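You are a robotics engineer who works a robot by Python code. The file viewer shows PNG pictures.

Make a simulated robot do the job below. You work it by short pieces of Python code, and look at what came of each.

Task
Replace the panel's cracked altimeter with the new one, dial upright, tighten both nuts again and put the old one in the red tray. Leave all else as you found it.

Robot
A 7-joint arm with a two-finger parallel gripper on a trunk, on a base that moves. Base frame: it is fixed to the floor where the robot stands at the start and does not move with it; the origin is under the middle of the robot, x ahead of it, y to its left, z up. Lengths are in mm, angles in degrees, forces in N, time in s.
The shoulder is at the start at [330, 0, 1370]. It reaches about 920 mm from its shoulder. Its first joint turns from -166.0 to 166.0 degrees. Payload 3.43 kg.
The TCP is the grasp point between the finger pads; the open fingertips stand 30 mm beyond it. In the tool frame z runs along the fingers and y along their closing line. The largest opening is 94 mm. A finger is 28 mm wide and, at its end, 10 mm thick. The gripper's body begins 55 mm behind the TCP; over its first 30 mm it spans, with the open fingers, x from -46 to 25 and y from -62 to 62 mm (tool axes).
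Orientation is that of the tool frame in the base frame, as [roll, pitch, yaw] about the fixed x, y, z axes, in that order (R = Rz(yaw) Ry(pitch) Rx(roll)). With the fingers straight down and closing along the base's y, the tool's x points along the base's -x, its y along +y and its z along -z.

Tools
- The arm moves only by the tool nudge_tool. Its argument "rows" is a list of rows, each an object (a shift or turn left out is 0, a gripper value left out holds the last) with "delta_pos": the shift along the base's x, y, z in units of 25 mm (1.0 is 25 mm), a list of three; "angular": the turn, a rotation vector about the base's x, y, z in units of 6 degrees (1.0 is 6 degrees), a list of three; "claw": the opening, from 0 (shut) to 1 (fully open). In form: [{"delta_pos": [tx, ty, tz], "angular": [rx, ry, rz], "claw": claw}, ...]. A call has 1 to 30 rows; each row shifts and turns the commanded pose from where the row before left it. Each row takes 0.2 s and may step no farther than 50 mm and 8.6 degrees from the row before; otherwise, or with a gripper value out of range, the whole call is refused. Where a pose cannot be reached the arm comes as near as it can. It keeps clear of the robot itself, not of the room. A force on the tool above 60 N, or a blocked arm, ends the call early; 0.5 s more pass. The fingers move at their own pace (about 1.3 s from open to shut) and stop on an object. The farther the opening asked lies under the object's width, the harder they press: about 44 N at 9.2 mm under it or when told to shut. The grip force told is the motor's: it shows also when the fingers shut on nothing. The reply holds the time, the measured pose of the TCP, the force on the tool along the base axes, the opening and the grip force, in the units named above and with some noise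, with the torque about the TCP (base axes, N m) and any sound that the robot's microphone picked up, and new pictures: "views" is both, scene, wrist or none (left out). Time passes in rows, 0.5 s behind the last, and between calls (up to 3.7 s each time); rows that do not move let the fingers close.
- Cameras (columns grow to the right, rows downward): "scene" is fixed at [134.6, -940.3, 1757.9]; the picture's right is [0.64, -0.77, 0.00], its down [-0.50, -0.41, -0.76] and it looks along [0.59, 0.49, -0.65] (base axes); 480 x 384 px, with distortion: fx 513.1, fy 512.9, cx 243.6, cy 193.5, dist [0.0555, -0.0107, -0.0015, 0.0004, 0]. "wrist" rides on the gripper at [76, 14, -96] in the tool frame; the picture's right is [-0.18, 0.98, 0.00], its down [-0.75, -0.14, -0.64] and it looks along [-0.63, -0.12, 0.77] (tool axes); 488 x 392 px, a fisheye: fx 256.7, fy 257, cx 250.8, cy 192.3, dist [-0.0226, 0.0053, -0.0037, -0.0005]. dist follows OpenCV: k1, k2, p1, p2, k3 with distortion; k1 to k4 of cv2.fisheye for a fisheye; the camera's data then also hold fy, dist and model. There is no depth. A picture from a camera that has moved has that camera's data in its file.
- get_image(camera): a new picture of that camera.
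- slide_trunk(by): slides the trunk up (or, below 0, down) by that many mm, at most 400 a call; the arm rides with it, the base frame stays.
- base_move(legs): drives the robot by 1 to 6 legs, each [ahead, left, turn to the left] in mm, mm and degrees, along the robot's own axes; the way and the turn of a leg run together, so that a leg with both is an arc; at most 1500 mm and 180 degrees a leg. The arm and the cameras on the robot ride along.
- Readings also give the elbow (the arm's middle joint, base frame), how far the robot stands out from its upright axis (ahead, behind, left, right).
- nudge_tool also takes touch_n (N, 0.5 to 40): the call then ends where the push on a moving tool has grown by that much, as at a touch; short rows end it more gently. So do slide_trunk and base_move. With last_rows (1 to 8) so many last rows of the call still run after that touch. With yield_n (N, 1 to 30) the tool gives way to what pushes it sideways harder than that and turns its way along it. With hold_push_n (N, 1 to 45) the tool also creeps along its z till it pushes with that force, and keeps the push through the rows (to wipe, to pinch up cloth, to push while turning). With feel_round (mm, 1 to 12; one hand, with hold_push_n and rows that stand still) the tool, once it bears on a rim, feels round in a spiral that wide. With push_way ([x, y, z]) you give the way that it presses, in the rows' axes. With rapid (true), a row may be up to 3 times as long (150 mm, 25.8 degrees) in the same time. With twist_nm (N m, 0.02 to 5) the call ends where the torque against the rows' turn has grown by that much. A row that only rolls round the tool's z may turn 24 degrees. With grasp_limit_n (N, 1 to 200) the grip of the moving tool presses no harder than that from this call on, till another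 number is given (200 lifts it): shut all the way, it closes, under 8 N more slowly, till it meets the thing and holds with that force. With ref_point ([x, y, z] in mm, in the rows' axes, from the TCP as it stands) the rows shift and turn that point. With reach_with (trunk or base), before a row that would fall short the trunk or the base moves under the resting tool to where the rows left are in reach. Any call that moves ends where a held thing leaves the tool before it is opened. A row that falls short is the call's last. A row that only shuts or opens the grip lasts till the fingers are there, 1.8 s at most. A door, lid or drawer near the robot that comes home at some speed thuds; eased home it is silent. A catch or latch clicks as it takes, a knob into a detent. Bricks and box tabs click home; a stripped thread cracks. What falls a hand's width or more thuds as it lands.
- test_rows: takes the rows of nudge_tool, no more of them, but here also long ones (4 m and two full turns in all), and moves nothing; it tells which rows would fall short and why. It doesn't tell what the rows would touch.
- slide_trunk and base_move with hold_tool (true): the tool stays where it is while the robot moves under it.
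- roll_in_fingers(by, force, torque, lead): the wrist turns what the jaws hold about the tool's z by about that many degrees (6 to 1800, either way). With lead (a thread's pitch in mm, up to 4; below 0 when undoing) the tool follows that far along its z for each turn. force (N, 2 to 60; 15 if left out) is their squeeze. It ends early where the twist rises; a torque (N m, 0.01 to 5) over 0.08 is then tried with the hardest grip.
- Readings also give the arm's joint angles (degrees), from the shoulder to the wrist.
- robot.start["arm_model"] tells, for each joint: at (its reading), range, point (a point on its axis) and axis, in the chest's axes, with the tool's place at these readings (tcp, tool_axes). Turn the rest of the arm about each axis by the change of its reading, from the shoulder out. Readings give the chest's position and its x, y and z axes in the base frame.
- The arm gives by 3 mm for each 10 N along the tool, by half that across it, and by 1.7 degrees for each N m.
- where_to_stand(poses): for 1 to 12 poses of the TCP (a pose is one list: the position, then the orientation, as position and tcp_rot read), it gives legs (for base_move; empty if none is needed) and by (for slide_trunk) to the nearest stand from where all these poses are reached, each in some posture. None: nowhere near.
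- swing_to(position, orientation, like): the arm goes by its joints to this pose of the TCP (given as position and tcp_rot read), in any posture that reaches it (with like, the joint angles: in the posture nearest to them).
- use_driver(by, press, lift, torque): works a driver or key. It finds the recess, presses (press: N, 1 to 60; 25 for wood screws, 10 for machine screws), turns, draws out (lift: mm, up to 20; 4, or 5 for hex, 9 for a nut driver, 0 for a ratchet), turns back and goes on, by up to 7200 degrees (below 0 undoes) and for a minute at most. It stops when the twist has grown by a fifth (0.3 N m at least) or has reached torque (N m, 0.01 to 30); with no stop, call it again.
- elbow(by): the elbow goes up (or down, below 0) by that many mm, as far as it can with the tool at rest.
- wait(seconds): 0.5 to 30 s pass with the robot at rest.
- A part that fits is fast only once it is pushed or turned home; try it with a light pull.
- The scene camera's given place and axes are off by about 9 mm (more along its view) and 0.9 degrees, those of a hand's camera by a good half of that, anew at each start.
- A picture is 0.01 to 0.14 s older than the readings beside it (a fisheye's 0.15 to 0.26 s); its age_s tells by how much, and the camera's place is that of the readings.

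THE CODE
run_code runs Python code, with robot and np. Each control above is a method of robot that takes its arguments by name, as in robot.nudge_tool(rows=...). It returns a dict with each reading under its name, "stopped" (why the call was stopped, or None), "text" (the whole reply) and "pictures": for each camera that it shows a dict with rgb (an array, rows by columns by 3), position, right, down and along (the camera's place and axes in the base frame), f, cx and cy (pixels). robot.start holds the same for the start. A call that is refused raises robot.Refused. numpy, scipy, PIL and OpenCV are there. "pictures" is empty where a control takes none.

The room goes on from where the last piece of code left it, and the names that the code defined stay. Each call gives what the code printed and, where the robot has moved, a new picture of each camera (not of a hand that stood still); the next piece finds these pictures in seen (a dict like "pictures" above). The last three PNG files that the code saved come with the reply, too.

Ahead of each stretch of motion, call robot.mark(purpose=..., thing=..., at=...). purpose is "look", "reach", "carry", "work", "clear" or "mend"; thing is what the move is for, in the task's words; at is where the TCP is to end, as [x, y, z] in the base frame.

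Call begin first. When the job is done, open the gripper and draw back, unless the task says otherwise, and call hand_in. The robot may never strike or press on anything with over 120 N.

Request:
begin()

```text
The code runs in /workdir/runs/start0.
clock: 0.0
position: [521.1, -361.8, 1025.7]
tcp_rot: [-180.0, 0.0, 180.0]
ft_force: [-0.7, 0.0, -0.4]
ft_torque: [-0.02, 0.03, 0.0]
gripper_width: 94.1
finger_force: 0.0
joint angles: [122.7, 53.6, -94.5, 127.3, 57.5, -108.1, 0.8]
elbow: [202.9, -266.9, 1150.0]
trunk travel left (down, up): [-565.0, 45.0]
robot x, y, heading: [3.9, -0.0, -0.1]
stands out: [567.0, 450.0, 290.0, 424.0]
chest position: [330.0, -1.0, 1369.9]
chest axes: [[1.0, 0.0, -0.0001], [0.0, 1.0, 0.0001], [0.0001, -0.0001, 1.0]]
at 0 s; pictures: scene, wrist
```

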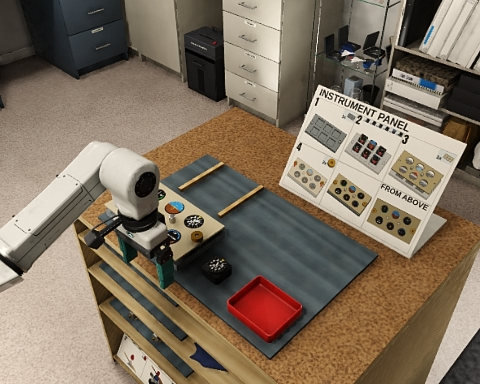

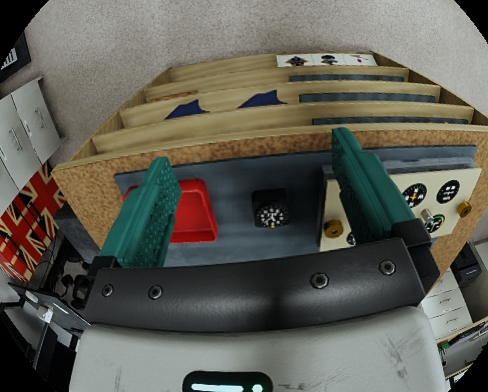

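```python
from PIL import Image
import cv2, json
print(robot.start.keys())
for k,v in robot.start.items():
    if k!='pictures': print(k, v)
P=robot.start['pictures']
for c in P:
    print(c,{k:v for k,v in P[c].items() if k!='rgb'})
def crop(rgb,box,s,name):
    im=Image.fromarray(rgb).crop(box)
    im=im.resize((im.width*s,im.height*s),Image.LANCZOS); im.save(name)
crop(P['scene']['rgb'],(270,70,460,270),6,'a.png')
crop(P['scene']['rgb'],(100,140,320,350),5,'b.png')
crop(P['wrist']['rgb'],(230,130,488,280),5,'c.png')
```

```text
dict_keys(['stopped', 'text', 'clock', 'position', 'tcp_rot', 'ft_force', 'ft_torque', 'gripper_width', 'finger_force', 'joint angles', 'elbow', 'trunk travel left (down, up)', 'robot x, y, heading', 'stands out', 'chest position', 'chest axes', 'pictures', 'arm_model'])
stopped None
text clock: 0.0
position: [521.1, -361.8, 1025.7]
tcp_rot: [-180.0, 0.0, 180.0]
ft_force: [-0.7, 0.0, -0.4]
ft_torque: [-0.02, 0.03, 0.0]
gripper_width: 94.1
finger_force: 0.0
joint angles: [122.7, 53.6, -94.5, 127.3, 57.5, -108.1, 0.8]
elbow: [202.9, -266.9, 1150.0]
trunk travel left (down, up): [-565.0, 45.0]
robot x, y, heading: [3.9, -0.0, -0.1]
stands out: [567.0, 450.0, 290.0, 424.0]
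chest position: [330.0, -1.0, 1369.9]
chest axes: [[1.0, 0.0, -0.0001], [0.0, 1.0, 0.0001], [0.0001, -0.0001, 1.0]]
clock 0.0
position [521.1, -361.8, 1025.7]
tcp_rot [-180.0, 0.0, 180.0]
ft_force [-0.7, 0.0, -0.4]
ft_torque [-0.02, 0.03, 0.0]
gripper_width 94.1
finger_force 0.0
joint angles [122.7, 53.6, -94.5, 127.3, 57.5, -108.1, 0.8]
elbow [202.9, -266.9, 1150.0]
trunk travel left (down, up) [-565.0, 45.0]
robot x, y, heading [3.9, -0.0, -0.1]
stands out [567.0, 450.0, 290.0, 424.0]
chest position [330.0, -1.0, 1369.9]
chest axes [[1.0, 0.0, -0.0001], [0.0, 1.0, 0.0001], [0.0001, -0.0001, 1.0]]
arm_model {'at': [122.73, 53.59, -94.49, 127.3, 57.55, -108.06, 0.76], 'range': [[-164.0, 164.0], [-66.0, 124.0], [-147.0, 147.0], [2.0, 147.0], [-164.0, 164.0], [-115.0, 115.0], [-172.0, 172.0]], 'point': [[-0.1, 0.1, 100.2], [-0.1, 0.1, 0.2], [-48.5, -75.3, -65.8], [-129.1, -269.8, -222.3], [-22.4, -300.1, -208.9], [191.2, -361.9, -139.6], [191.2, -361.9, -209.6]], 'axis': [[0.0001, -0.0001, -1.0], [-0.8412, 0.5407, -0.0001], [-0.4351, -0.6771, -0.5935], [-0.2542, -0.54, 0.8024], [0.9508, 0.0126, 0.3097], [0.0132, -0.9999, 0.0], [-0.0003, 0.0, -1.0]], 'slides': [False, False, False, False, False, False, False], 'tcp': [191.1, -361.9, -344.6], 'tool_axes': [[-1.0, 0.0001, 0.0003], [0.0001, 1.0, 0.0], [-0.0003, 0.0, -1.0]]}
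scene {'position': array([ 134.6, -940.3, 1757.9]), 'right': array([ 0.641 , -0.7675,  0.    ]), 'down': array([-0.4957, -0.414 , -0.7635]), 'along': array([ 0.586 ,  0.4894, -0.6459]), 'f': 513.1, 'cx': 243.6, 'cy': 193.5, 'fy': 512.9, 'dist': array([ 0.0555, -0.0107, -0.0015,  0.0004,  0.    ]), 'model': 'radial', 'age_s': 0.045}
wrist {'position': array([ 443.9, -349.1, 1120.3]), 'right': array([1.837e-01, 9.830e-01, 2.000e-04]), 'down': array([ 0.7532, -0.1408,  0.6426]), 'along': array([ 0.6316, -0.1179, -0.7662]), 'f': 256.7, 'cx': 250.8, 'cy': 192.3, 'fy': 257.0, 'dist': array([-0.0226,  0.0053, -0.0037, -0.0005]), 'model': 'fisheye', 'age_s': 0.218}
at 0 s; pictures: a.png, b.png, c.png
```

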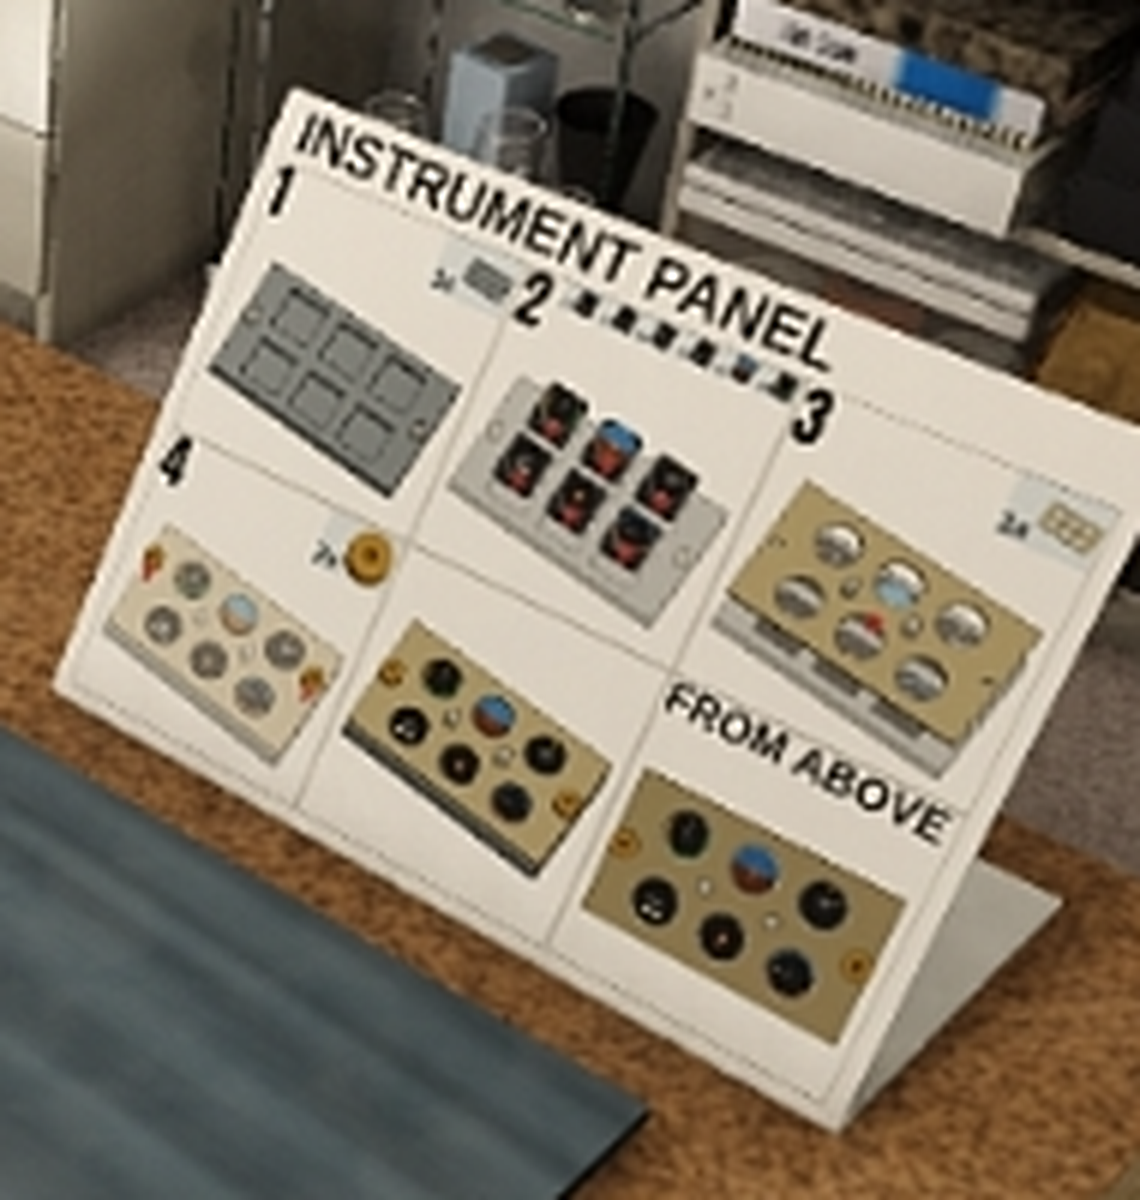

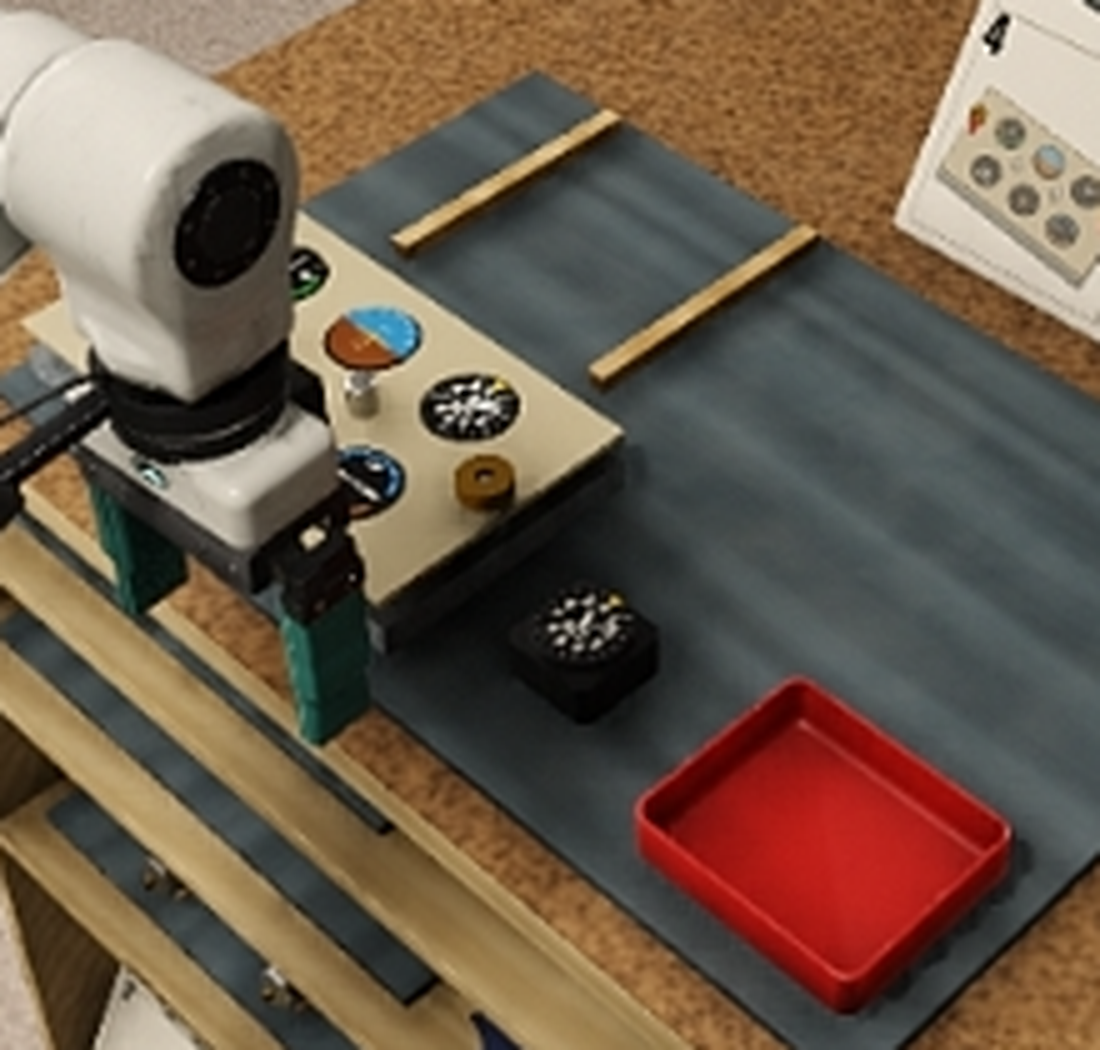

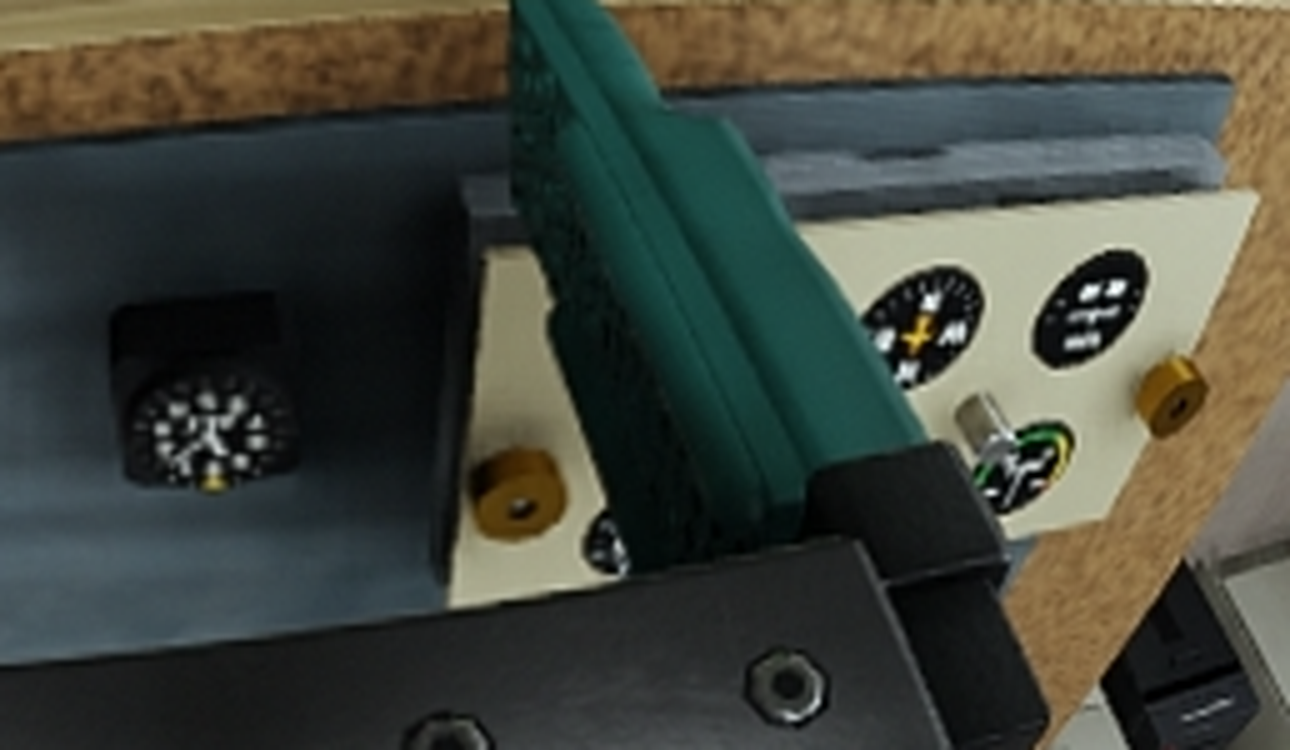

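```python
from scipy.spatial.transform import Rotation as Rot
from scipy.optimize import least_squares
def ray(c,u,v):
    K=np.array([[c['f'],0,c['cx']],[0,c['fy'],c['cy']],[0,0,1.]])
    p=np.array([[[u,v]]],float)
    if c['model']=='fisheye': 
        x=(u-c['cx'])/c['f']; y=(v-c['cy'])/c['fy']; td=np.hypot(x,y); th=td; k=c['dist']
        for i in range(30): th=td/(1+k[0]*th**2+k[1]*th**4+k[2]*th**6+k[3]*th**8)
        s=np.sin(th)/max(td,1e-9); q=np.array([x*s,y*s,np.cos(th)])
    else:
        n=cv2.undistortPoints(p,K,np.array(c['dist']))[0,0]; q=np.array([n[0],n[1],1])
    d=q[0]*np.array(c['right'])+q[1]*np.array(c['down'])+q[2]*np.array(c['along'])
    return np.array(c['position'],float), d/np.linalg.norm(d)
def proj(c,X):
    X=np.atleast_2d(np.array(X,float))-np.array(c['position'])
    x=X@np.array(c['right']); y=X@np.array(c['down']); z=X@np.array(c['along']); k=c['dist']
    if c['model']=='fisheye':
        r=np.hypot(x,y); th=np.arctan2(r,z); td=th*(1+k[0]*th**2+k[1]*th**4+k[2]*th**6+k[3]*th**8)
        a=x/np.maximum(r,1e-9)*td; b=y/np.maximum(r,1e-9)*td
    else:
        x=x/z;y=y/z;r2=x*x+y*y; g=1+k[0]*r2+k[1]*r2**2+k[4]*r2**3
        a=x*g+2*k[2]*x*y+k[3]*(r2+2*x*x); b=y*g+k[2]*(r2+2*y*y)+2*k[3]*x*y
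    return np.stack([c['f']*a+c['cx'],c['fy']*b+c['cy']],-1)
def onz(c,u,v,z):
    o,d=ray(c,u,v); return o+d*(z-o[2])/d[2]
def tri(obs):
    A=np.zeros((3,3));b=np.zeros(3);L=[]
    for c,u,v in obs:
        o,d=ray(c,u,v);M=np.eye(3)-np.outer(d,d);A+=M;b+=M@o;L.append((o,M))
    X=np.linalg.solve(A,b); return X,[round(float(np.linalg.norm(M@(X-o))),1) for o,M in L]
def avg(cam,n=6):
    ims=[robot.get_image(camera=cam)['pictures'][cam] for i in range(n)]
    c=dict(ims[-1]); c['rgb']=np.mean([i['rgb'].astype(float) for i in ims],0).round().astype(np.uint8)
    for k in ['position','right','down','along']: c[k]=np.mean([i[k] for i in ims],0)
    return c
from PIL import ImageDraw
def zoom(c,box,s,name,gamma=1.0,pts=None,step=10):
    rgb=c['rgb'] if isinstance(c,dict) else c
    a=(255*(rgb/255.)**gamma).astype(np.uint8)
    im=Image.fromarray(a).crop(box); im=im.resize((im.width*s,im.height*s),Image.BICUBIC)
    d=ImageDraw.Draw(im)
    for u in range((box[0]//step+1)*step,box[2],step):
        x=(u-box[0]+.5)*s; d.line([x,0,x,8],fill=(255,255,0)); d.text((x+2,8),str(u),fill=(255,255,0))
    for v in range((box[1]//step+1)*step,box[3],step):
        y=(v-box[1]+.5)*s; d.line([0,y,8,y],fill=(255,255,0)); d.text((10,y-4),str(v),fill=(255,255,0))
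    if pts is not None:
        for u,v in pts:
            x=(u-box[0]+.5)*s;y=(v-box[1]+.5)*s; d.ellipse([x-1.5,y-1.5,x+1.5,y+1.5],fill=(255,0,255))
    im.save(name)
np.set_printoptions(precision=2,suppress=True)
S0=avg('scene',4);W0=avg('wrist',4)
zoom(S0,(140,145,280,295),8,'a.png',0.7)
zoom(W0,(230,150,488,270),6,'b.png',0.7)
for n,s,w in [('nutR',(196.5,234.5),(333.4,231)),('newalt',(217,264.3),(271.2,217)),('plate near right corner',(175.3,261),(326.3,179.5))]:
    print(n,tri([(S0,*s),(W0,*w)]))
```

```text
nutR (array([ 747.55, -278.07,  870.65]), [1.1, 1.1])
newalt (array([ 720.37, -369.48,  849.53]), [0.0, 0.0])
plate near right corner (array([ 666.43, -284.58,  846.42]), [0.2, 0.2])
at 0 s; pictures: a.png, b.png
```

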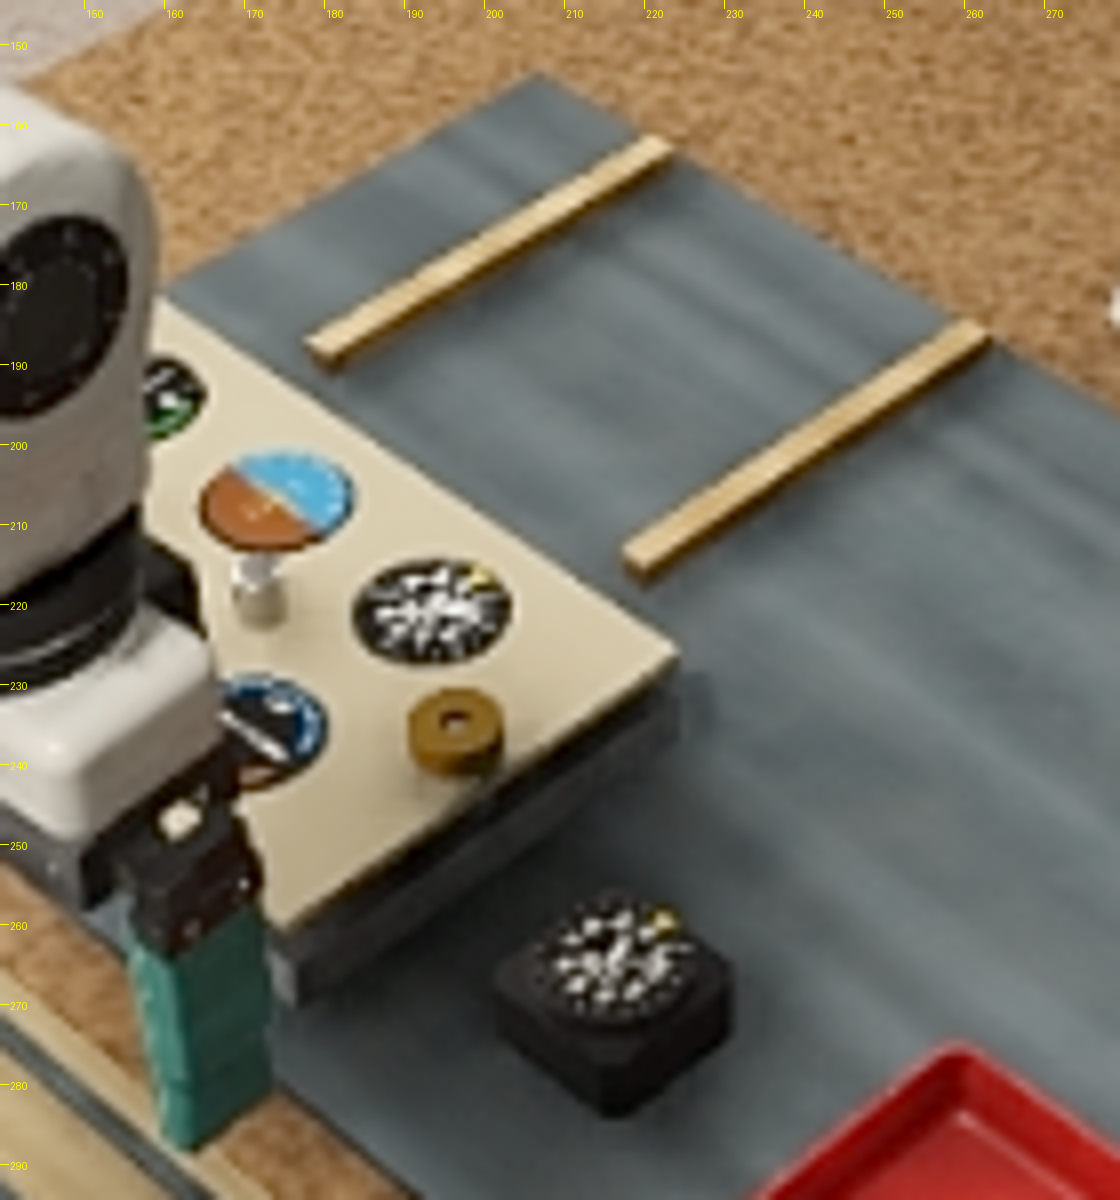

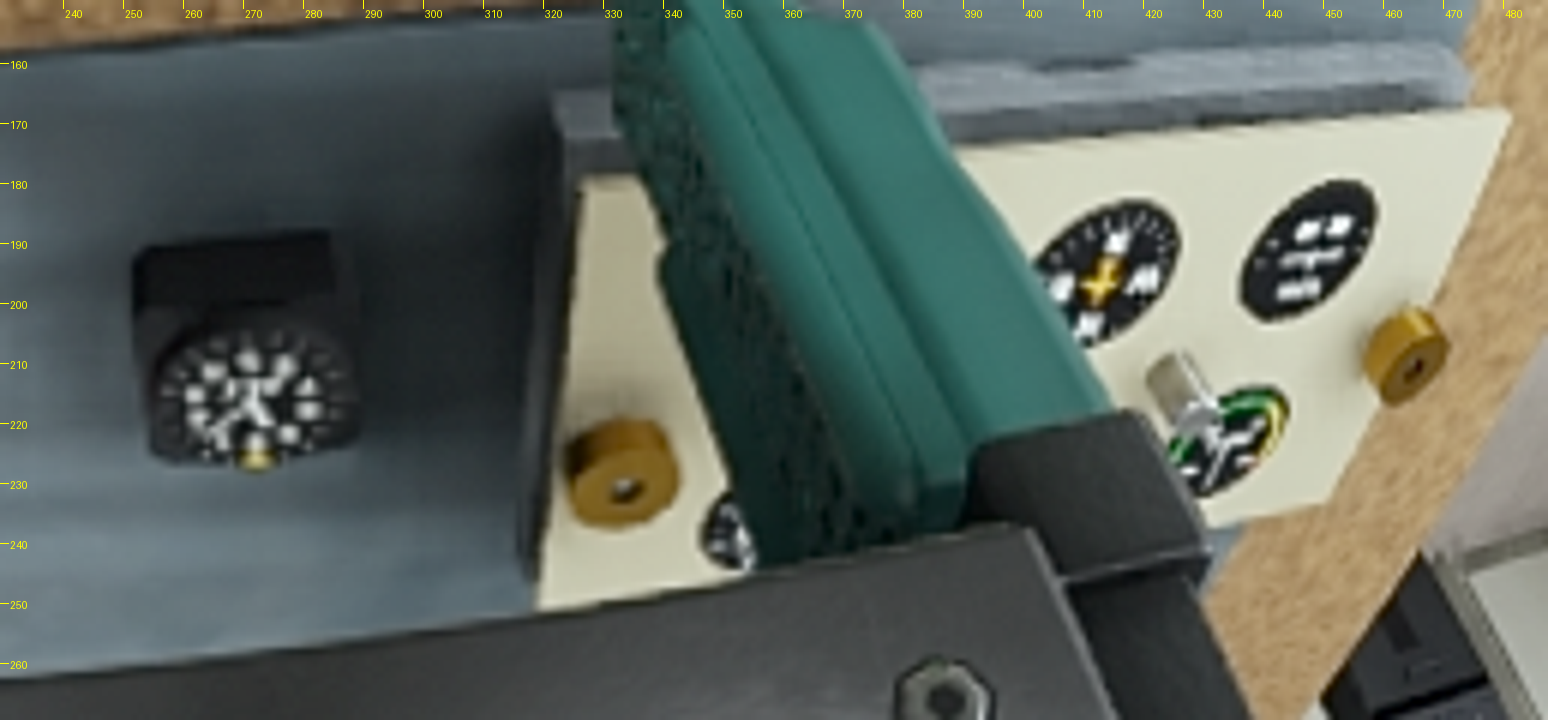

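```python
for n,u,v,z in [('plate far right',224,225.7,848),('plate near right',174.7,260.5,848),('old alt',193.3,221,848),('horizon',174,207,848),('post base',171.7,220.5,848),('railR near',219,214,822),('railR far',261.7,185.5,822),('railL near',179,188,822),('railL far',222.5,162.3,822),('mat far left',206.7,153.3,815),('tray',259.5,275,840),('tray',227,303,840),('tray',303,307,840),('tray',269,337,840),('mat near right',270,358,815),('mat far right',378,255,815)]:
    print(n,onz(S0,u,v,z))
for n,u,v,z in [('plate near left',481,167.5,848),('plate near right',326.3,179,848),('plate far left',450,233,848),('nutL',465,210.5,870),('postL base',424.5,212,848),('compass',412.8,195,848),('turn',447.5,191,848)]:
    print(n,onz(W0,u,v,z))
def ortho(c,z,x0,x1,y0,y1,s,name,gamma=0.8,pts=None,step=20):
    xs=np.arange(x1,x0,-1/s); ys=np.arange(y1,y0,-1/s)
    X,Y=np.meshgrid(xs,ys,indexing='ij')
    uv=proj(c,np.stack([X.ravel(),Y.ravel(),np.full(X.size,z)],1)).reshape(*X.shape,2).astype(np.float32)
    a=cv2.remap(c['rgb'],uv[...,0],uv[...,1],cv2.INTER_CUBIC)
    im=Image.fromarray((255*(a/255.)**gamma).astype(np.uint8)); d=ImageDraw.Draw(im)
    for x in range(int(x0//step+1)*step,int(x1),step):
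        r=(x1-x)*s; d.line([0,r,8,r],fill=(255,255,0)); d.text((10,r-5),str(x),fill=(255,0,255))
    for y in range(int(y0//step+1)*step,int(y1),step):
        r=(y1-y)*s; d.line([r,0,r,8],fill=(255,255,0)); d.text((r-10,10),str(y),fill=(255,0,255))
    if pts is not None:
        for p in pts:
            r=(x1-p[0])*s;q=(y1-p[1])*s; d.ellipse([q-1.5,r-1.5,q+1.5,r+1.5],fill=(255,0,255))
    if name: im.save(name)
    return im
ortho(S0,848,600,1100,-700,100,1.5,'a.png',step=50)
ortho(W0,848,600,900,-700,100,1.5,'b.png',step=50)
```

```text
plate far right [ 830.16 -294.14  848.  ]
plate near right [ 665.93 -283.32  848.  ]
old alt [ 792.5  -221.72  848.  ]
horizon [ 798.68 -144.45  848.  ]
post base [ 758.16 -177.63  848.  ]
railR near [ 875.46 -235.15  822.  ]
railR far [1044.43 -248.28  822.  ]
railL near [884.01 -73.9  822.  ]
railL far [1055.36  -87.71  822.  ]
mat far left [1065.64  -12.12  815.  ]
tray [ 765.33 -461.79  840.  ]
tray [ 656.33 -456.8   840.  ]
tray [ 755.08 -591.57  840.  ]
tray [ 646.91 -581.09  840.  ]
mat near right [ 622.61 -603.39  815.  ]
mat far right [1022.2  -633.59  815.  ]
plate near left [687.33  26.53 848.  ]
plate near right [ 664.04 -285.05  848.  ]
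plate far left [862.88  16.66 848.  ]
nutL [768.34   0.76 870.  ]
postL base [771.94 -90.27 848.  ]
compass [ 722.85 -131.09  848.  ]
turn [729.22 -49.37 848.  ]
at 0 s; pictures: a.png, b.png
```

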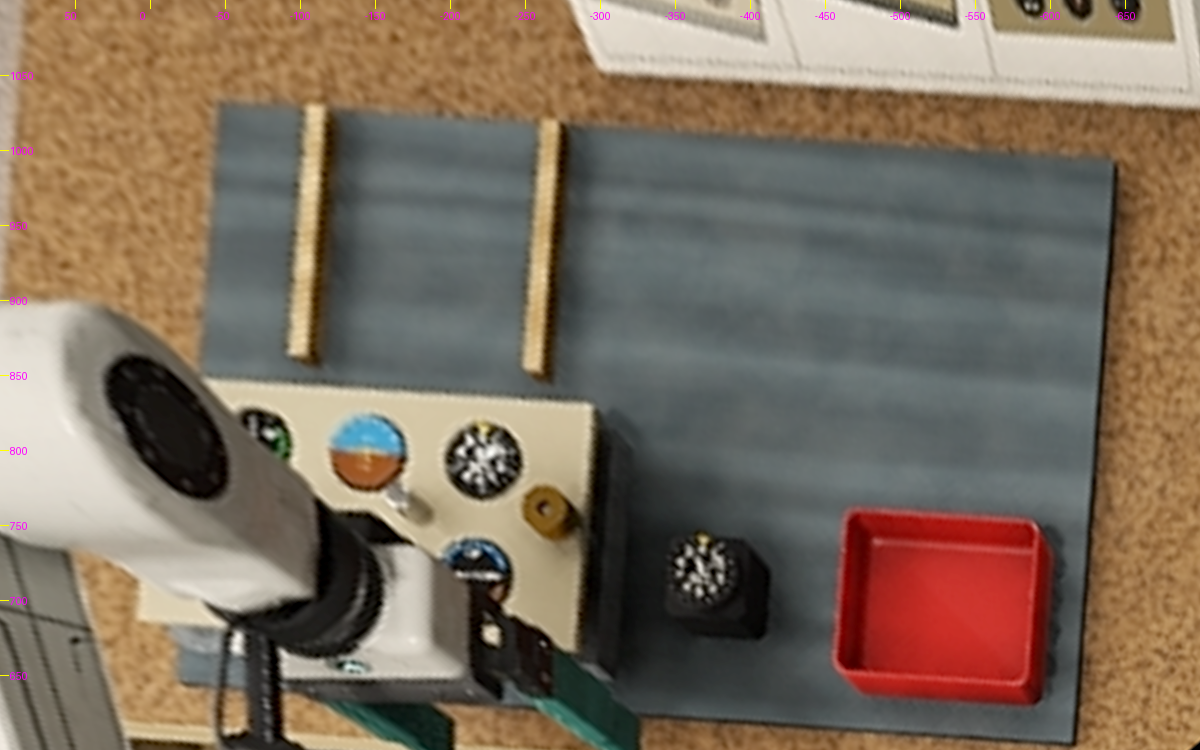

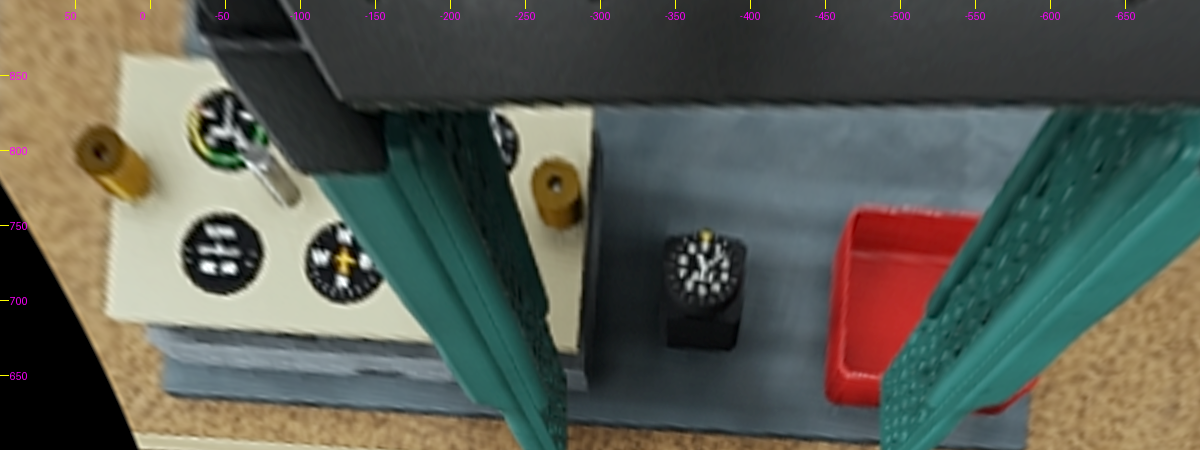

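```python
poses=[[748,-278,880,180,0,176],[768,0,880,180,0,176],[758,-140,880,180,0,176],[965,-160,850,180,0,176],[965,-160,930,180,0,176],[792,-222,850,180,0,86],[720,-370,845,180,0,86],[705,-525,850,180,0,86]]
r=robot.where_to_stand(poses=poses); print(r)
def Rm(rpy): return Rot.from_euler('xyz',rpy,degrees=True)
def down(yaw): return Rm([180,0,180+yaw])
cur={'p':np.array(robot.start['position']),'R':Rm(robot.start['tcp_rot'])}
def test(p,R):
    rv=(R*cur['R'].inv()).as_rotvec(degrees=True)
    print(robot.test_rows(rows=[{'delta_pos':list((np.array(p)-cur['p'])/25),'angular':list(rv/6)}])['text'])
for p in poses: test(p[:3],Rm(p[3:]))
```

```text
{'stopped': None, 'text': 'legs: [[150.0, -75.0, 0.0]]\nby: -100.0', 'legs': [[150.0, -75.0, 0.0]], 'by': -100.0, 'pictures': {}}
every row is in reach
every row is in reach
every row is in reach
would fall short: row 1 (row 1: the arm is stretched; short by 12.0 mm and 0.0 degrees; the last pose is in reach with the trunk moved by -50.0 mm; with reach_with the robot looks for a place from which the rows are in reach)
every row is in reach
every row is in reach
every row is in reach
every row is in reach
at 0 s; pictures: scene, wrist
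```

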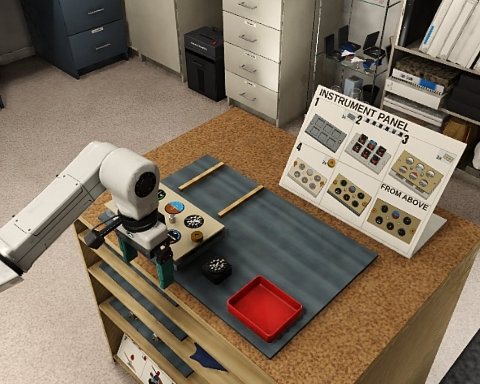

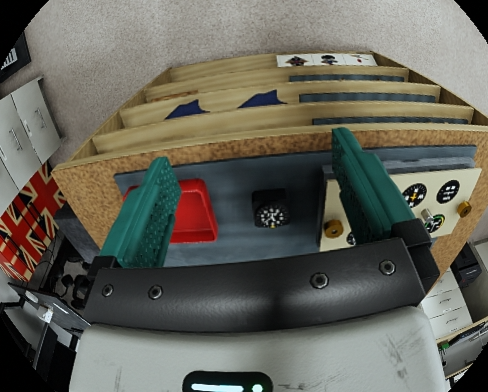

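```python
LOG=[]
def upd(r,show=True):
    cur['p']=np.array(r['position'],float); cur['R']=Rm(r['tcp_rot']); cur['r']=r; LOG.append(r)
    if show: print('stopped:',r['stopped'],'| p',r['position'],'rot',r['tcp_rot'],'F',r['ft_force'],'T',r['ft_torque'],'w',r['gripper_width'],'ff',r['finger_force'],'q',r['joint angles'], [ (k,r[k]) for k in r if k not in robot.start.keys()])
    return r
def rows_for(wps,claw=None,vmax=40.,wmax=8.0,p0=None,R0=None):
    # wps: list of (p,R); straight pieces, eased at the two ends
    p=cur['p'] if p0 is None else np.array(p0,float); R=cur['R'] if R0 is None else R0
    segs=[]
    for q,Q in wps:
        q=np.array(q,float); Q=R if Q is None else Q
        rv=(Q*R.inv()).as_rotvec(degrees=True)
        segs.append((p,R,q-p,rv,max(np.linalg.norm(q-p)/vmax,np.linalg.norm(rv)/wmax,1e-6))); p,R=q,Q
    T=sum(s[4] for s in segs)
    n=int(np.ceil(T)) if T<1.5 else int(np.ceil(T+1))
    w=np.ones(n)
    if T>=1.5: w[0]=w[-1]=0.5
    ts=np.cumsum(w)/w.sum()*T
    def at(t):
        for s in segs:
            if t<=s[4]+1e-9 or s is segs[-1]:
                f=min(t/s[4],1); return s[0]+f*s[2],Rot.from_rotvec(f*s[3],degrees=True)*s[1]
            t-=s[4]
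    rows=[];pp,RR=segs[0][0],segs[0][1]
    for t in ts:
        q,Q=at(t); row={'delta_pos':[float(a) for a in (q-pp)/25],'angular':[float(a) for a in (Q*RR.inv()).as_rotvec(degrees=True)/6]}
        if claw is not None: row['claw']=float(claw)
        rows.append(row);pp,RR=q,Q
    return rows
def go(p,R=None,width=None,via=(),vmax=40.,wmax=8.0,**kw):
    rows=rows_for(list(via)+[(p,R)],None if width is None else min(1,width/94.),vmax,wmax)
    return upd(robot.nudge_tool(rows=rows,**kw))
VIEWS={}
def snap(name,n=4):
    rs=[robot.get_image(camera='wrist') for i in range(n)]
    ims=[r['pictures']['wrist'] for r in rs]
    c=dict(ims[-1]); c['rgb']=np.mean([i['rgb'].astype(float) for i in ims],0).round().astype(np.uint8)
    for k in ['position','right','down','along']: c[k]=np.mean([i[k] for i in ims],0)
    c['tcp']=cur['p'].copy(); c['R']=cur['R']; c['w']=cur['r']['gripper_width']; VIEWS[name]=c; return c
W0['tcp']=cur['p'].copy();W0['R']=cur['R'];W0['w']=94.1;VIEWS['W0']=W0
robot.mark(purpose='reach',thing='right nut',at=[748,-278,885])
go([748,-278,1025],down(-4))
W1=snap('W1')
print(robot.get_image(camera='wrist')['text'])
zoom(W1,(100,0,488,280),3,'a.png',0.7,step=20)
```

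```text
stopped: None | p [748.2, -278.0, 1025.2] rot [-179.9, -0.1, 176.2] F [-0.2, -0.8, -0.4] T [0.01, 0.01, 0.0] w 94.1 ff 0.0 q [82.9, 64.8, -92.1, 108.7, 65.4, -96.1, 28.8] [("joints allow a turn about the tool's z of", [150.0, -210.0])]
taken
at 2 s; pictures: scene, wrist, a.png
```

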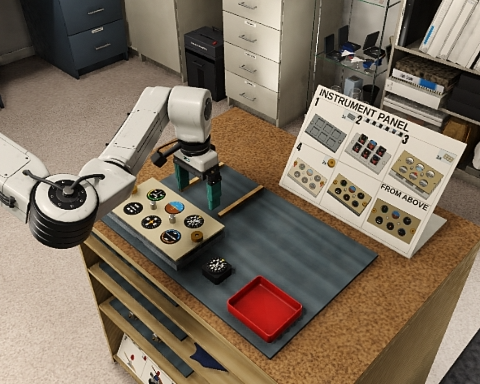

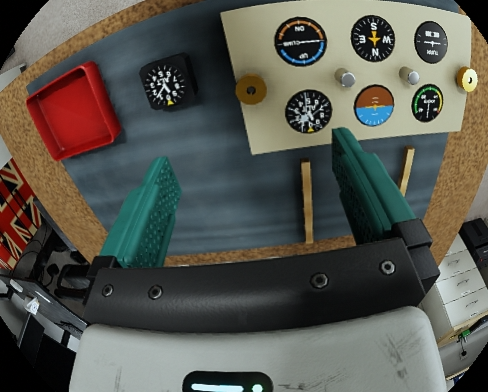

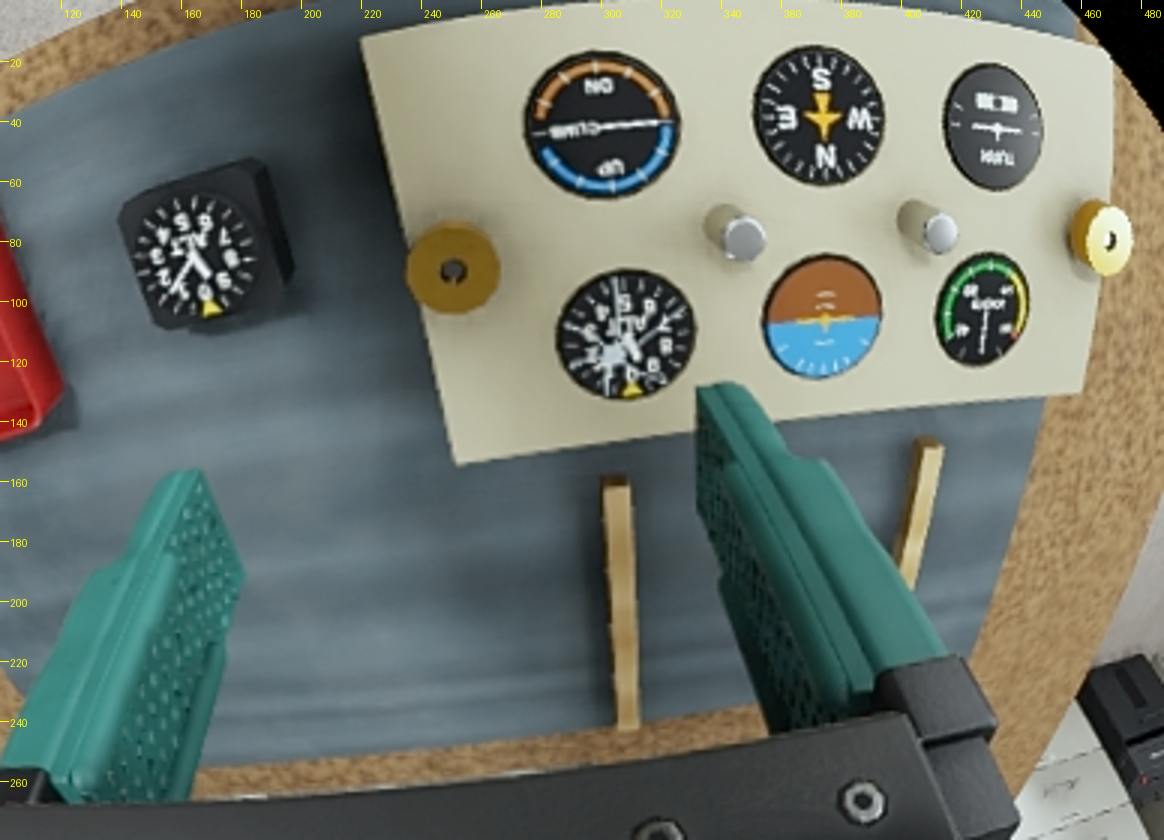

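```python
S1=avg('scene',4)
zoom(S1,(100,165,240,290),8,'a.png',0.7)
zoom(W1,(125,0,345,175),6,'b.png',0.7)
zoom(W1,(320,0,488,175),6,'c.png',0.7)
```

```text
at 2 s; pictures: a.png, b.png, c.png
```

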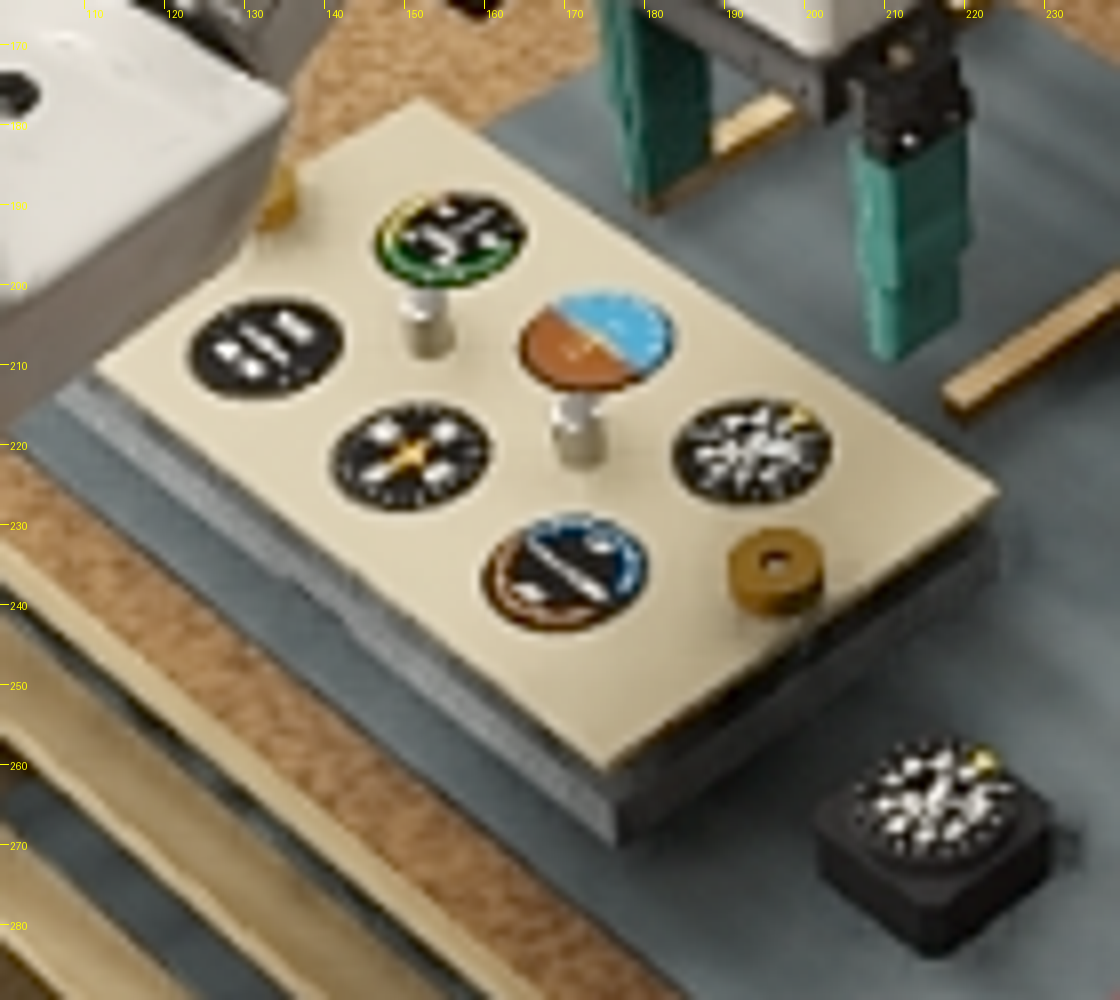

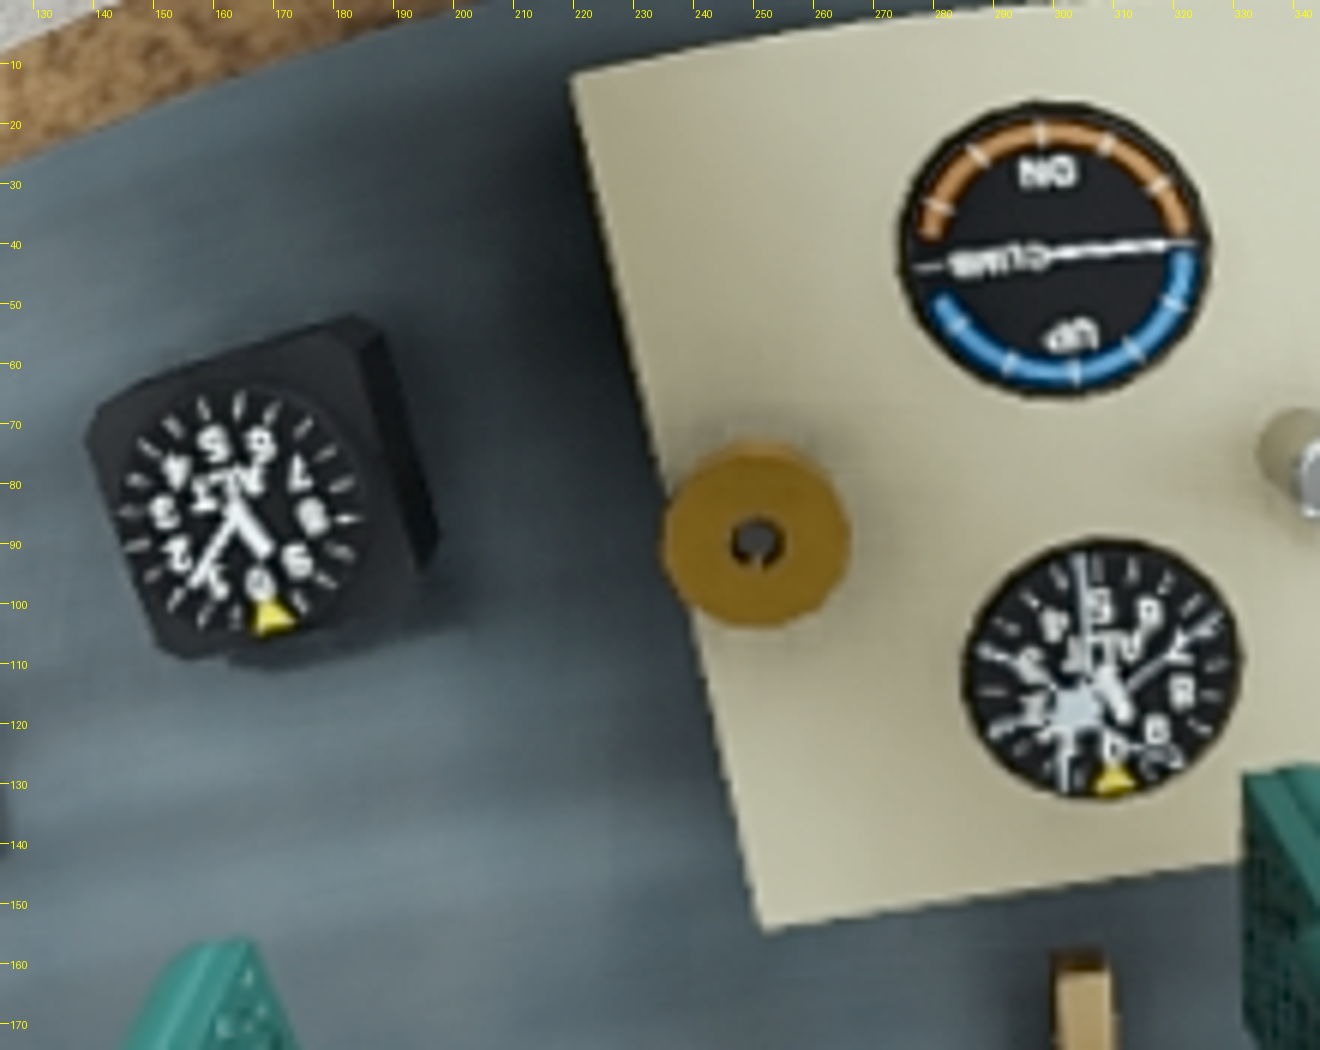

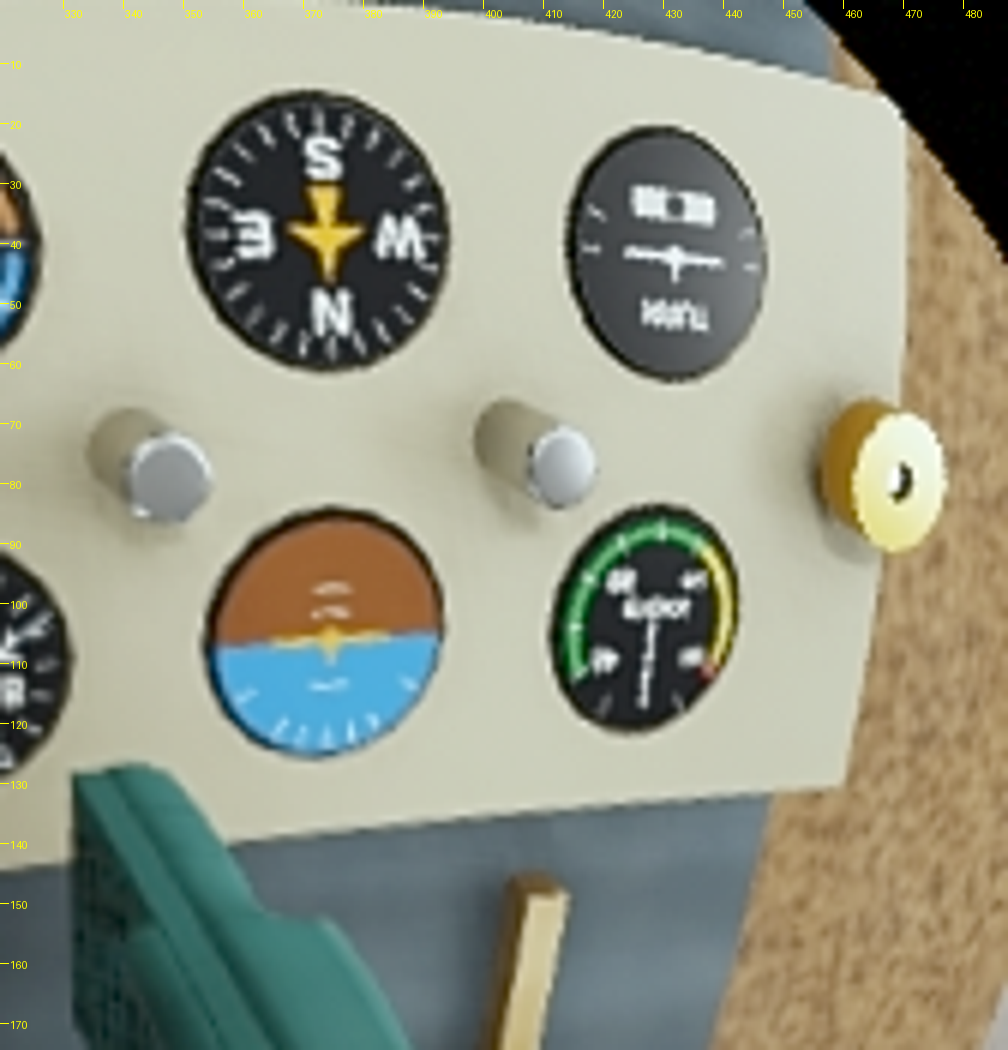

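```python
OBS={
'nutR':{'W0':(333.5,230.7),'W1':(250.6,89.6),'S1':(196.4,234.7)},
'nutL':{'W0':(465.0,210.5),'W1':(469.2,79.5)},
'cNR':{'W0':(326.3,178.8),'W1':(219.5,11.8),'S1':(175,260.6)},
'cNL':{'W0':(481.3,167.3),'S1':(111.3,210.5)},
'cFR':{'W1':(251.5,154.6),'S1':(224.4,225.7)},
'cFL':{'W0':(450.2,233),'W1':(460,130.4),'S1':(151.8,176.3)},
'compass':{'W0':(412.8,196.8),'W1':(373.7,38.7),'S1':(150.7,221.2)},
'turn':{'W0':(448.3,192.3),'W1':(431.8,42.6),'S1':(132.6,207.8)},
'newyel':{'W0':(272,225.8),'W1':(169.6,102.6),'S1':(222.4,259.4)},
'newalt':{'W0':(271,216.2),'W1':(163.7,85.4),'S1':(216.6,264.3)},
'postL':{'W0':(428.7,218.2),'W1':(412.9,76.9),'S1':(152.2,201.8)},
'postR':{'W1':(347.6,79),'S1':(171.2,215)},
'horizon':{'W1':(374.5,106),'S1':(173.6,207)},
'oldyel':{'W1':(310,129.3),'S1':(199.2,216.3)},
}
VIEWS['S1']=S1
for n,o in OBS.items():
    if 'W0' in o and 'W1' in o: print(n,'WW',tri([(VIEWS[k],*o[k]) for k in ['W0','W1']]))
    print(n,'all',tri([(VIEWS[k],*o[k]) for k in o]))
```

```text
nutR WW (array([ 744.55, -279.  ,  874.16]), [1.0, 1.0])
nutR all (array([ 745.52, -279.3 ,  872.14]), [1.7, 0.7, 1.1])
nutL WW (array([764.58,  -4.15, 872.55]), [0.8, 0.8])
nutL all (array([764.58,  -4.15, 872.55]), [0.8, 0.8])
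cNR WW (array([ 660.18, -287.65,  853.17]), [1.5, 1.5])
cNR all (array([ 661.05, -287.89,  853.53]), [2.2, 1.2, 1.8])
cNL all (array([ 621.1 , -102.48,  933.32]), [15.2, 15.2])
cFR all (array([ 827.01, -300.24,  856.05]), [1.9, 1.9])
cFL WW (array([848.64,   4.27, 857.22]), [0.5, 0.5])
cFL all (array([846.32,  -1.03, 857.34]), [3.8, 3.3, 6.8])
compass WW (array([ 715.25, -140.08,  859.32]), [0.9, 0.9])
compass all (array([ 717.05, -140.08,  855.75]), [3.0, 1.2, 3.8])
turn WW (array([721.03, -59.78, 858.89]), [1.3, 1.3])
turn all (array([721.98, -61.86, 856.38]), [4.6, 2.0, 6.6])
newyel WW (array([ 739.31, -371.61,  851.15]), [1.1, 1.1])
newyel all (array([ 738.51, -371.11,  852.23]), [1.0, 1.4, 0.5])
newalt WW (array([ 717.77, -370.34,  851.2 ]), [1.1, 1.1])
newalt all (array([ 717.87, -370.26,  851.54]), [1.2, 1.0, 0.5])
postL WW (array([ 757.45, -101.6 ,  875.37]), [0.8, 0.8])
postL all (array([ 759.34, -101.74,  872.29]), [3.1, 1.3, 4.2])
postR all (array([ 754.38, -181.47,  871.92]), [1.0, 1.0])
horizon all (array([ 802.29, -138.71,  842.31]), [0.2, 0.2])
oldyel all (array([ 811.38, -226.35,  854.76]), [1.1, 1.1])
at 2 s; pictures: none, as the robot has not moved
```

```python
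upd(robot.slide_trunk(by=-95))
W2=snap('W2')
zoom(W2,(60,0,488,280),3,'a.png',0.7,step=20)
zoom(W2,(215,85,295,165),12,'b.png',0.7,step=5)
```

```text
stopped: None | p [746.8, -279.6, 930.7] rot [179.9, 0.2, 176.2] F [0.3, 0.0, -0.1] T [0.0, 0.01, 0.03] w 94.1 ff 0.1 q [83.0, 64.9, -92.2, 108.9, 65.4, -95.9, 28.8] []
at 4 s; pictures: scene, wrist, a.png, b.png
```

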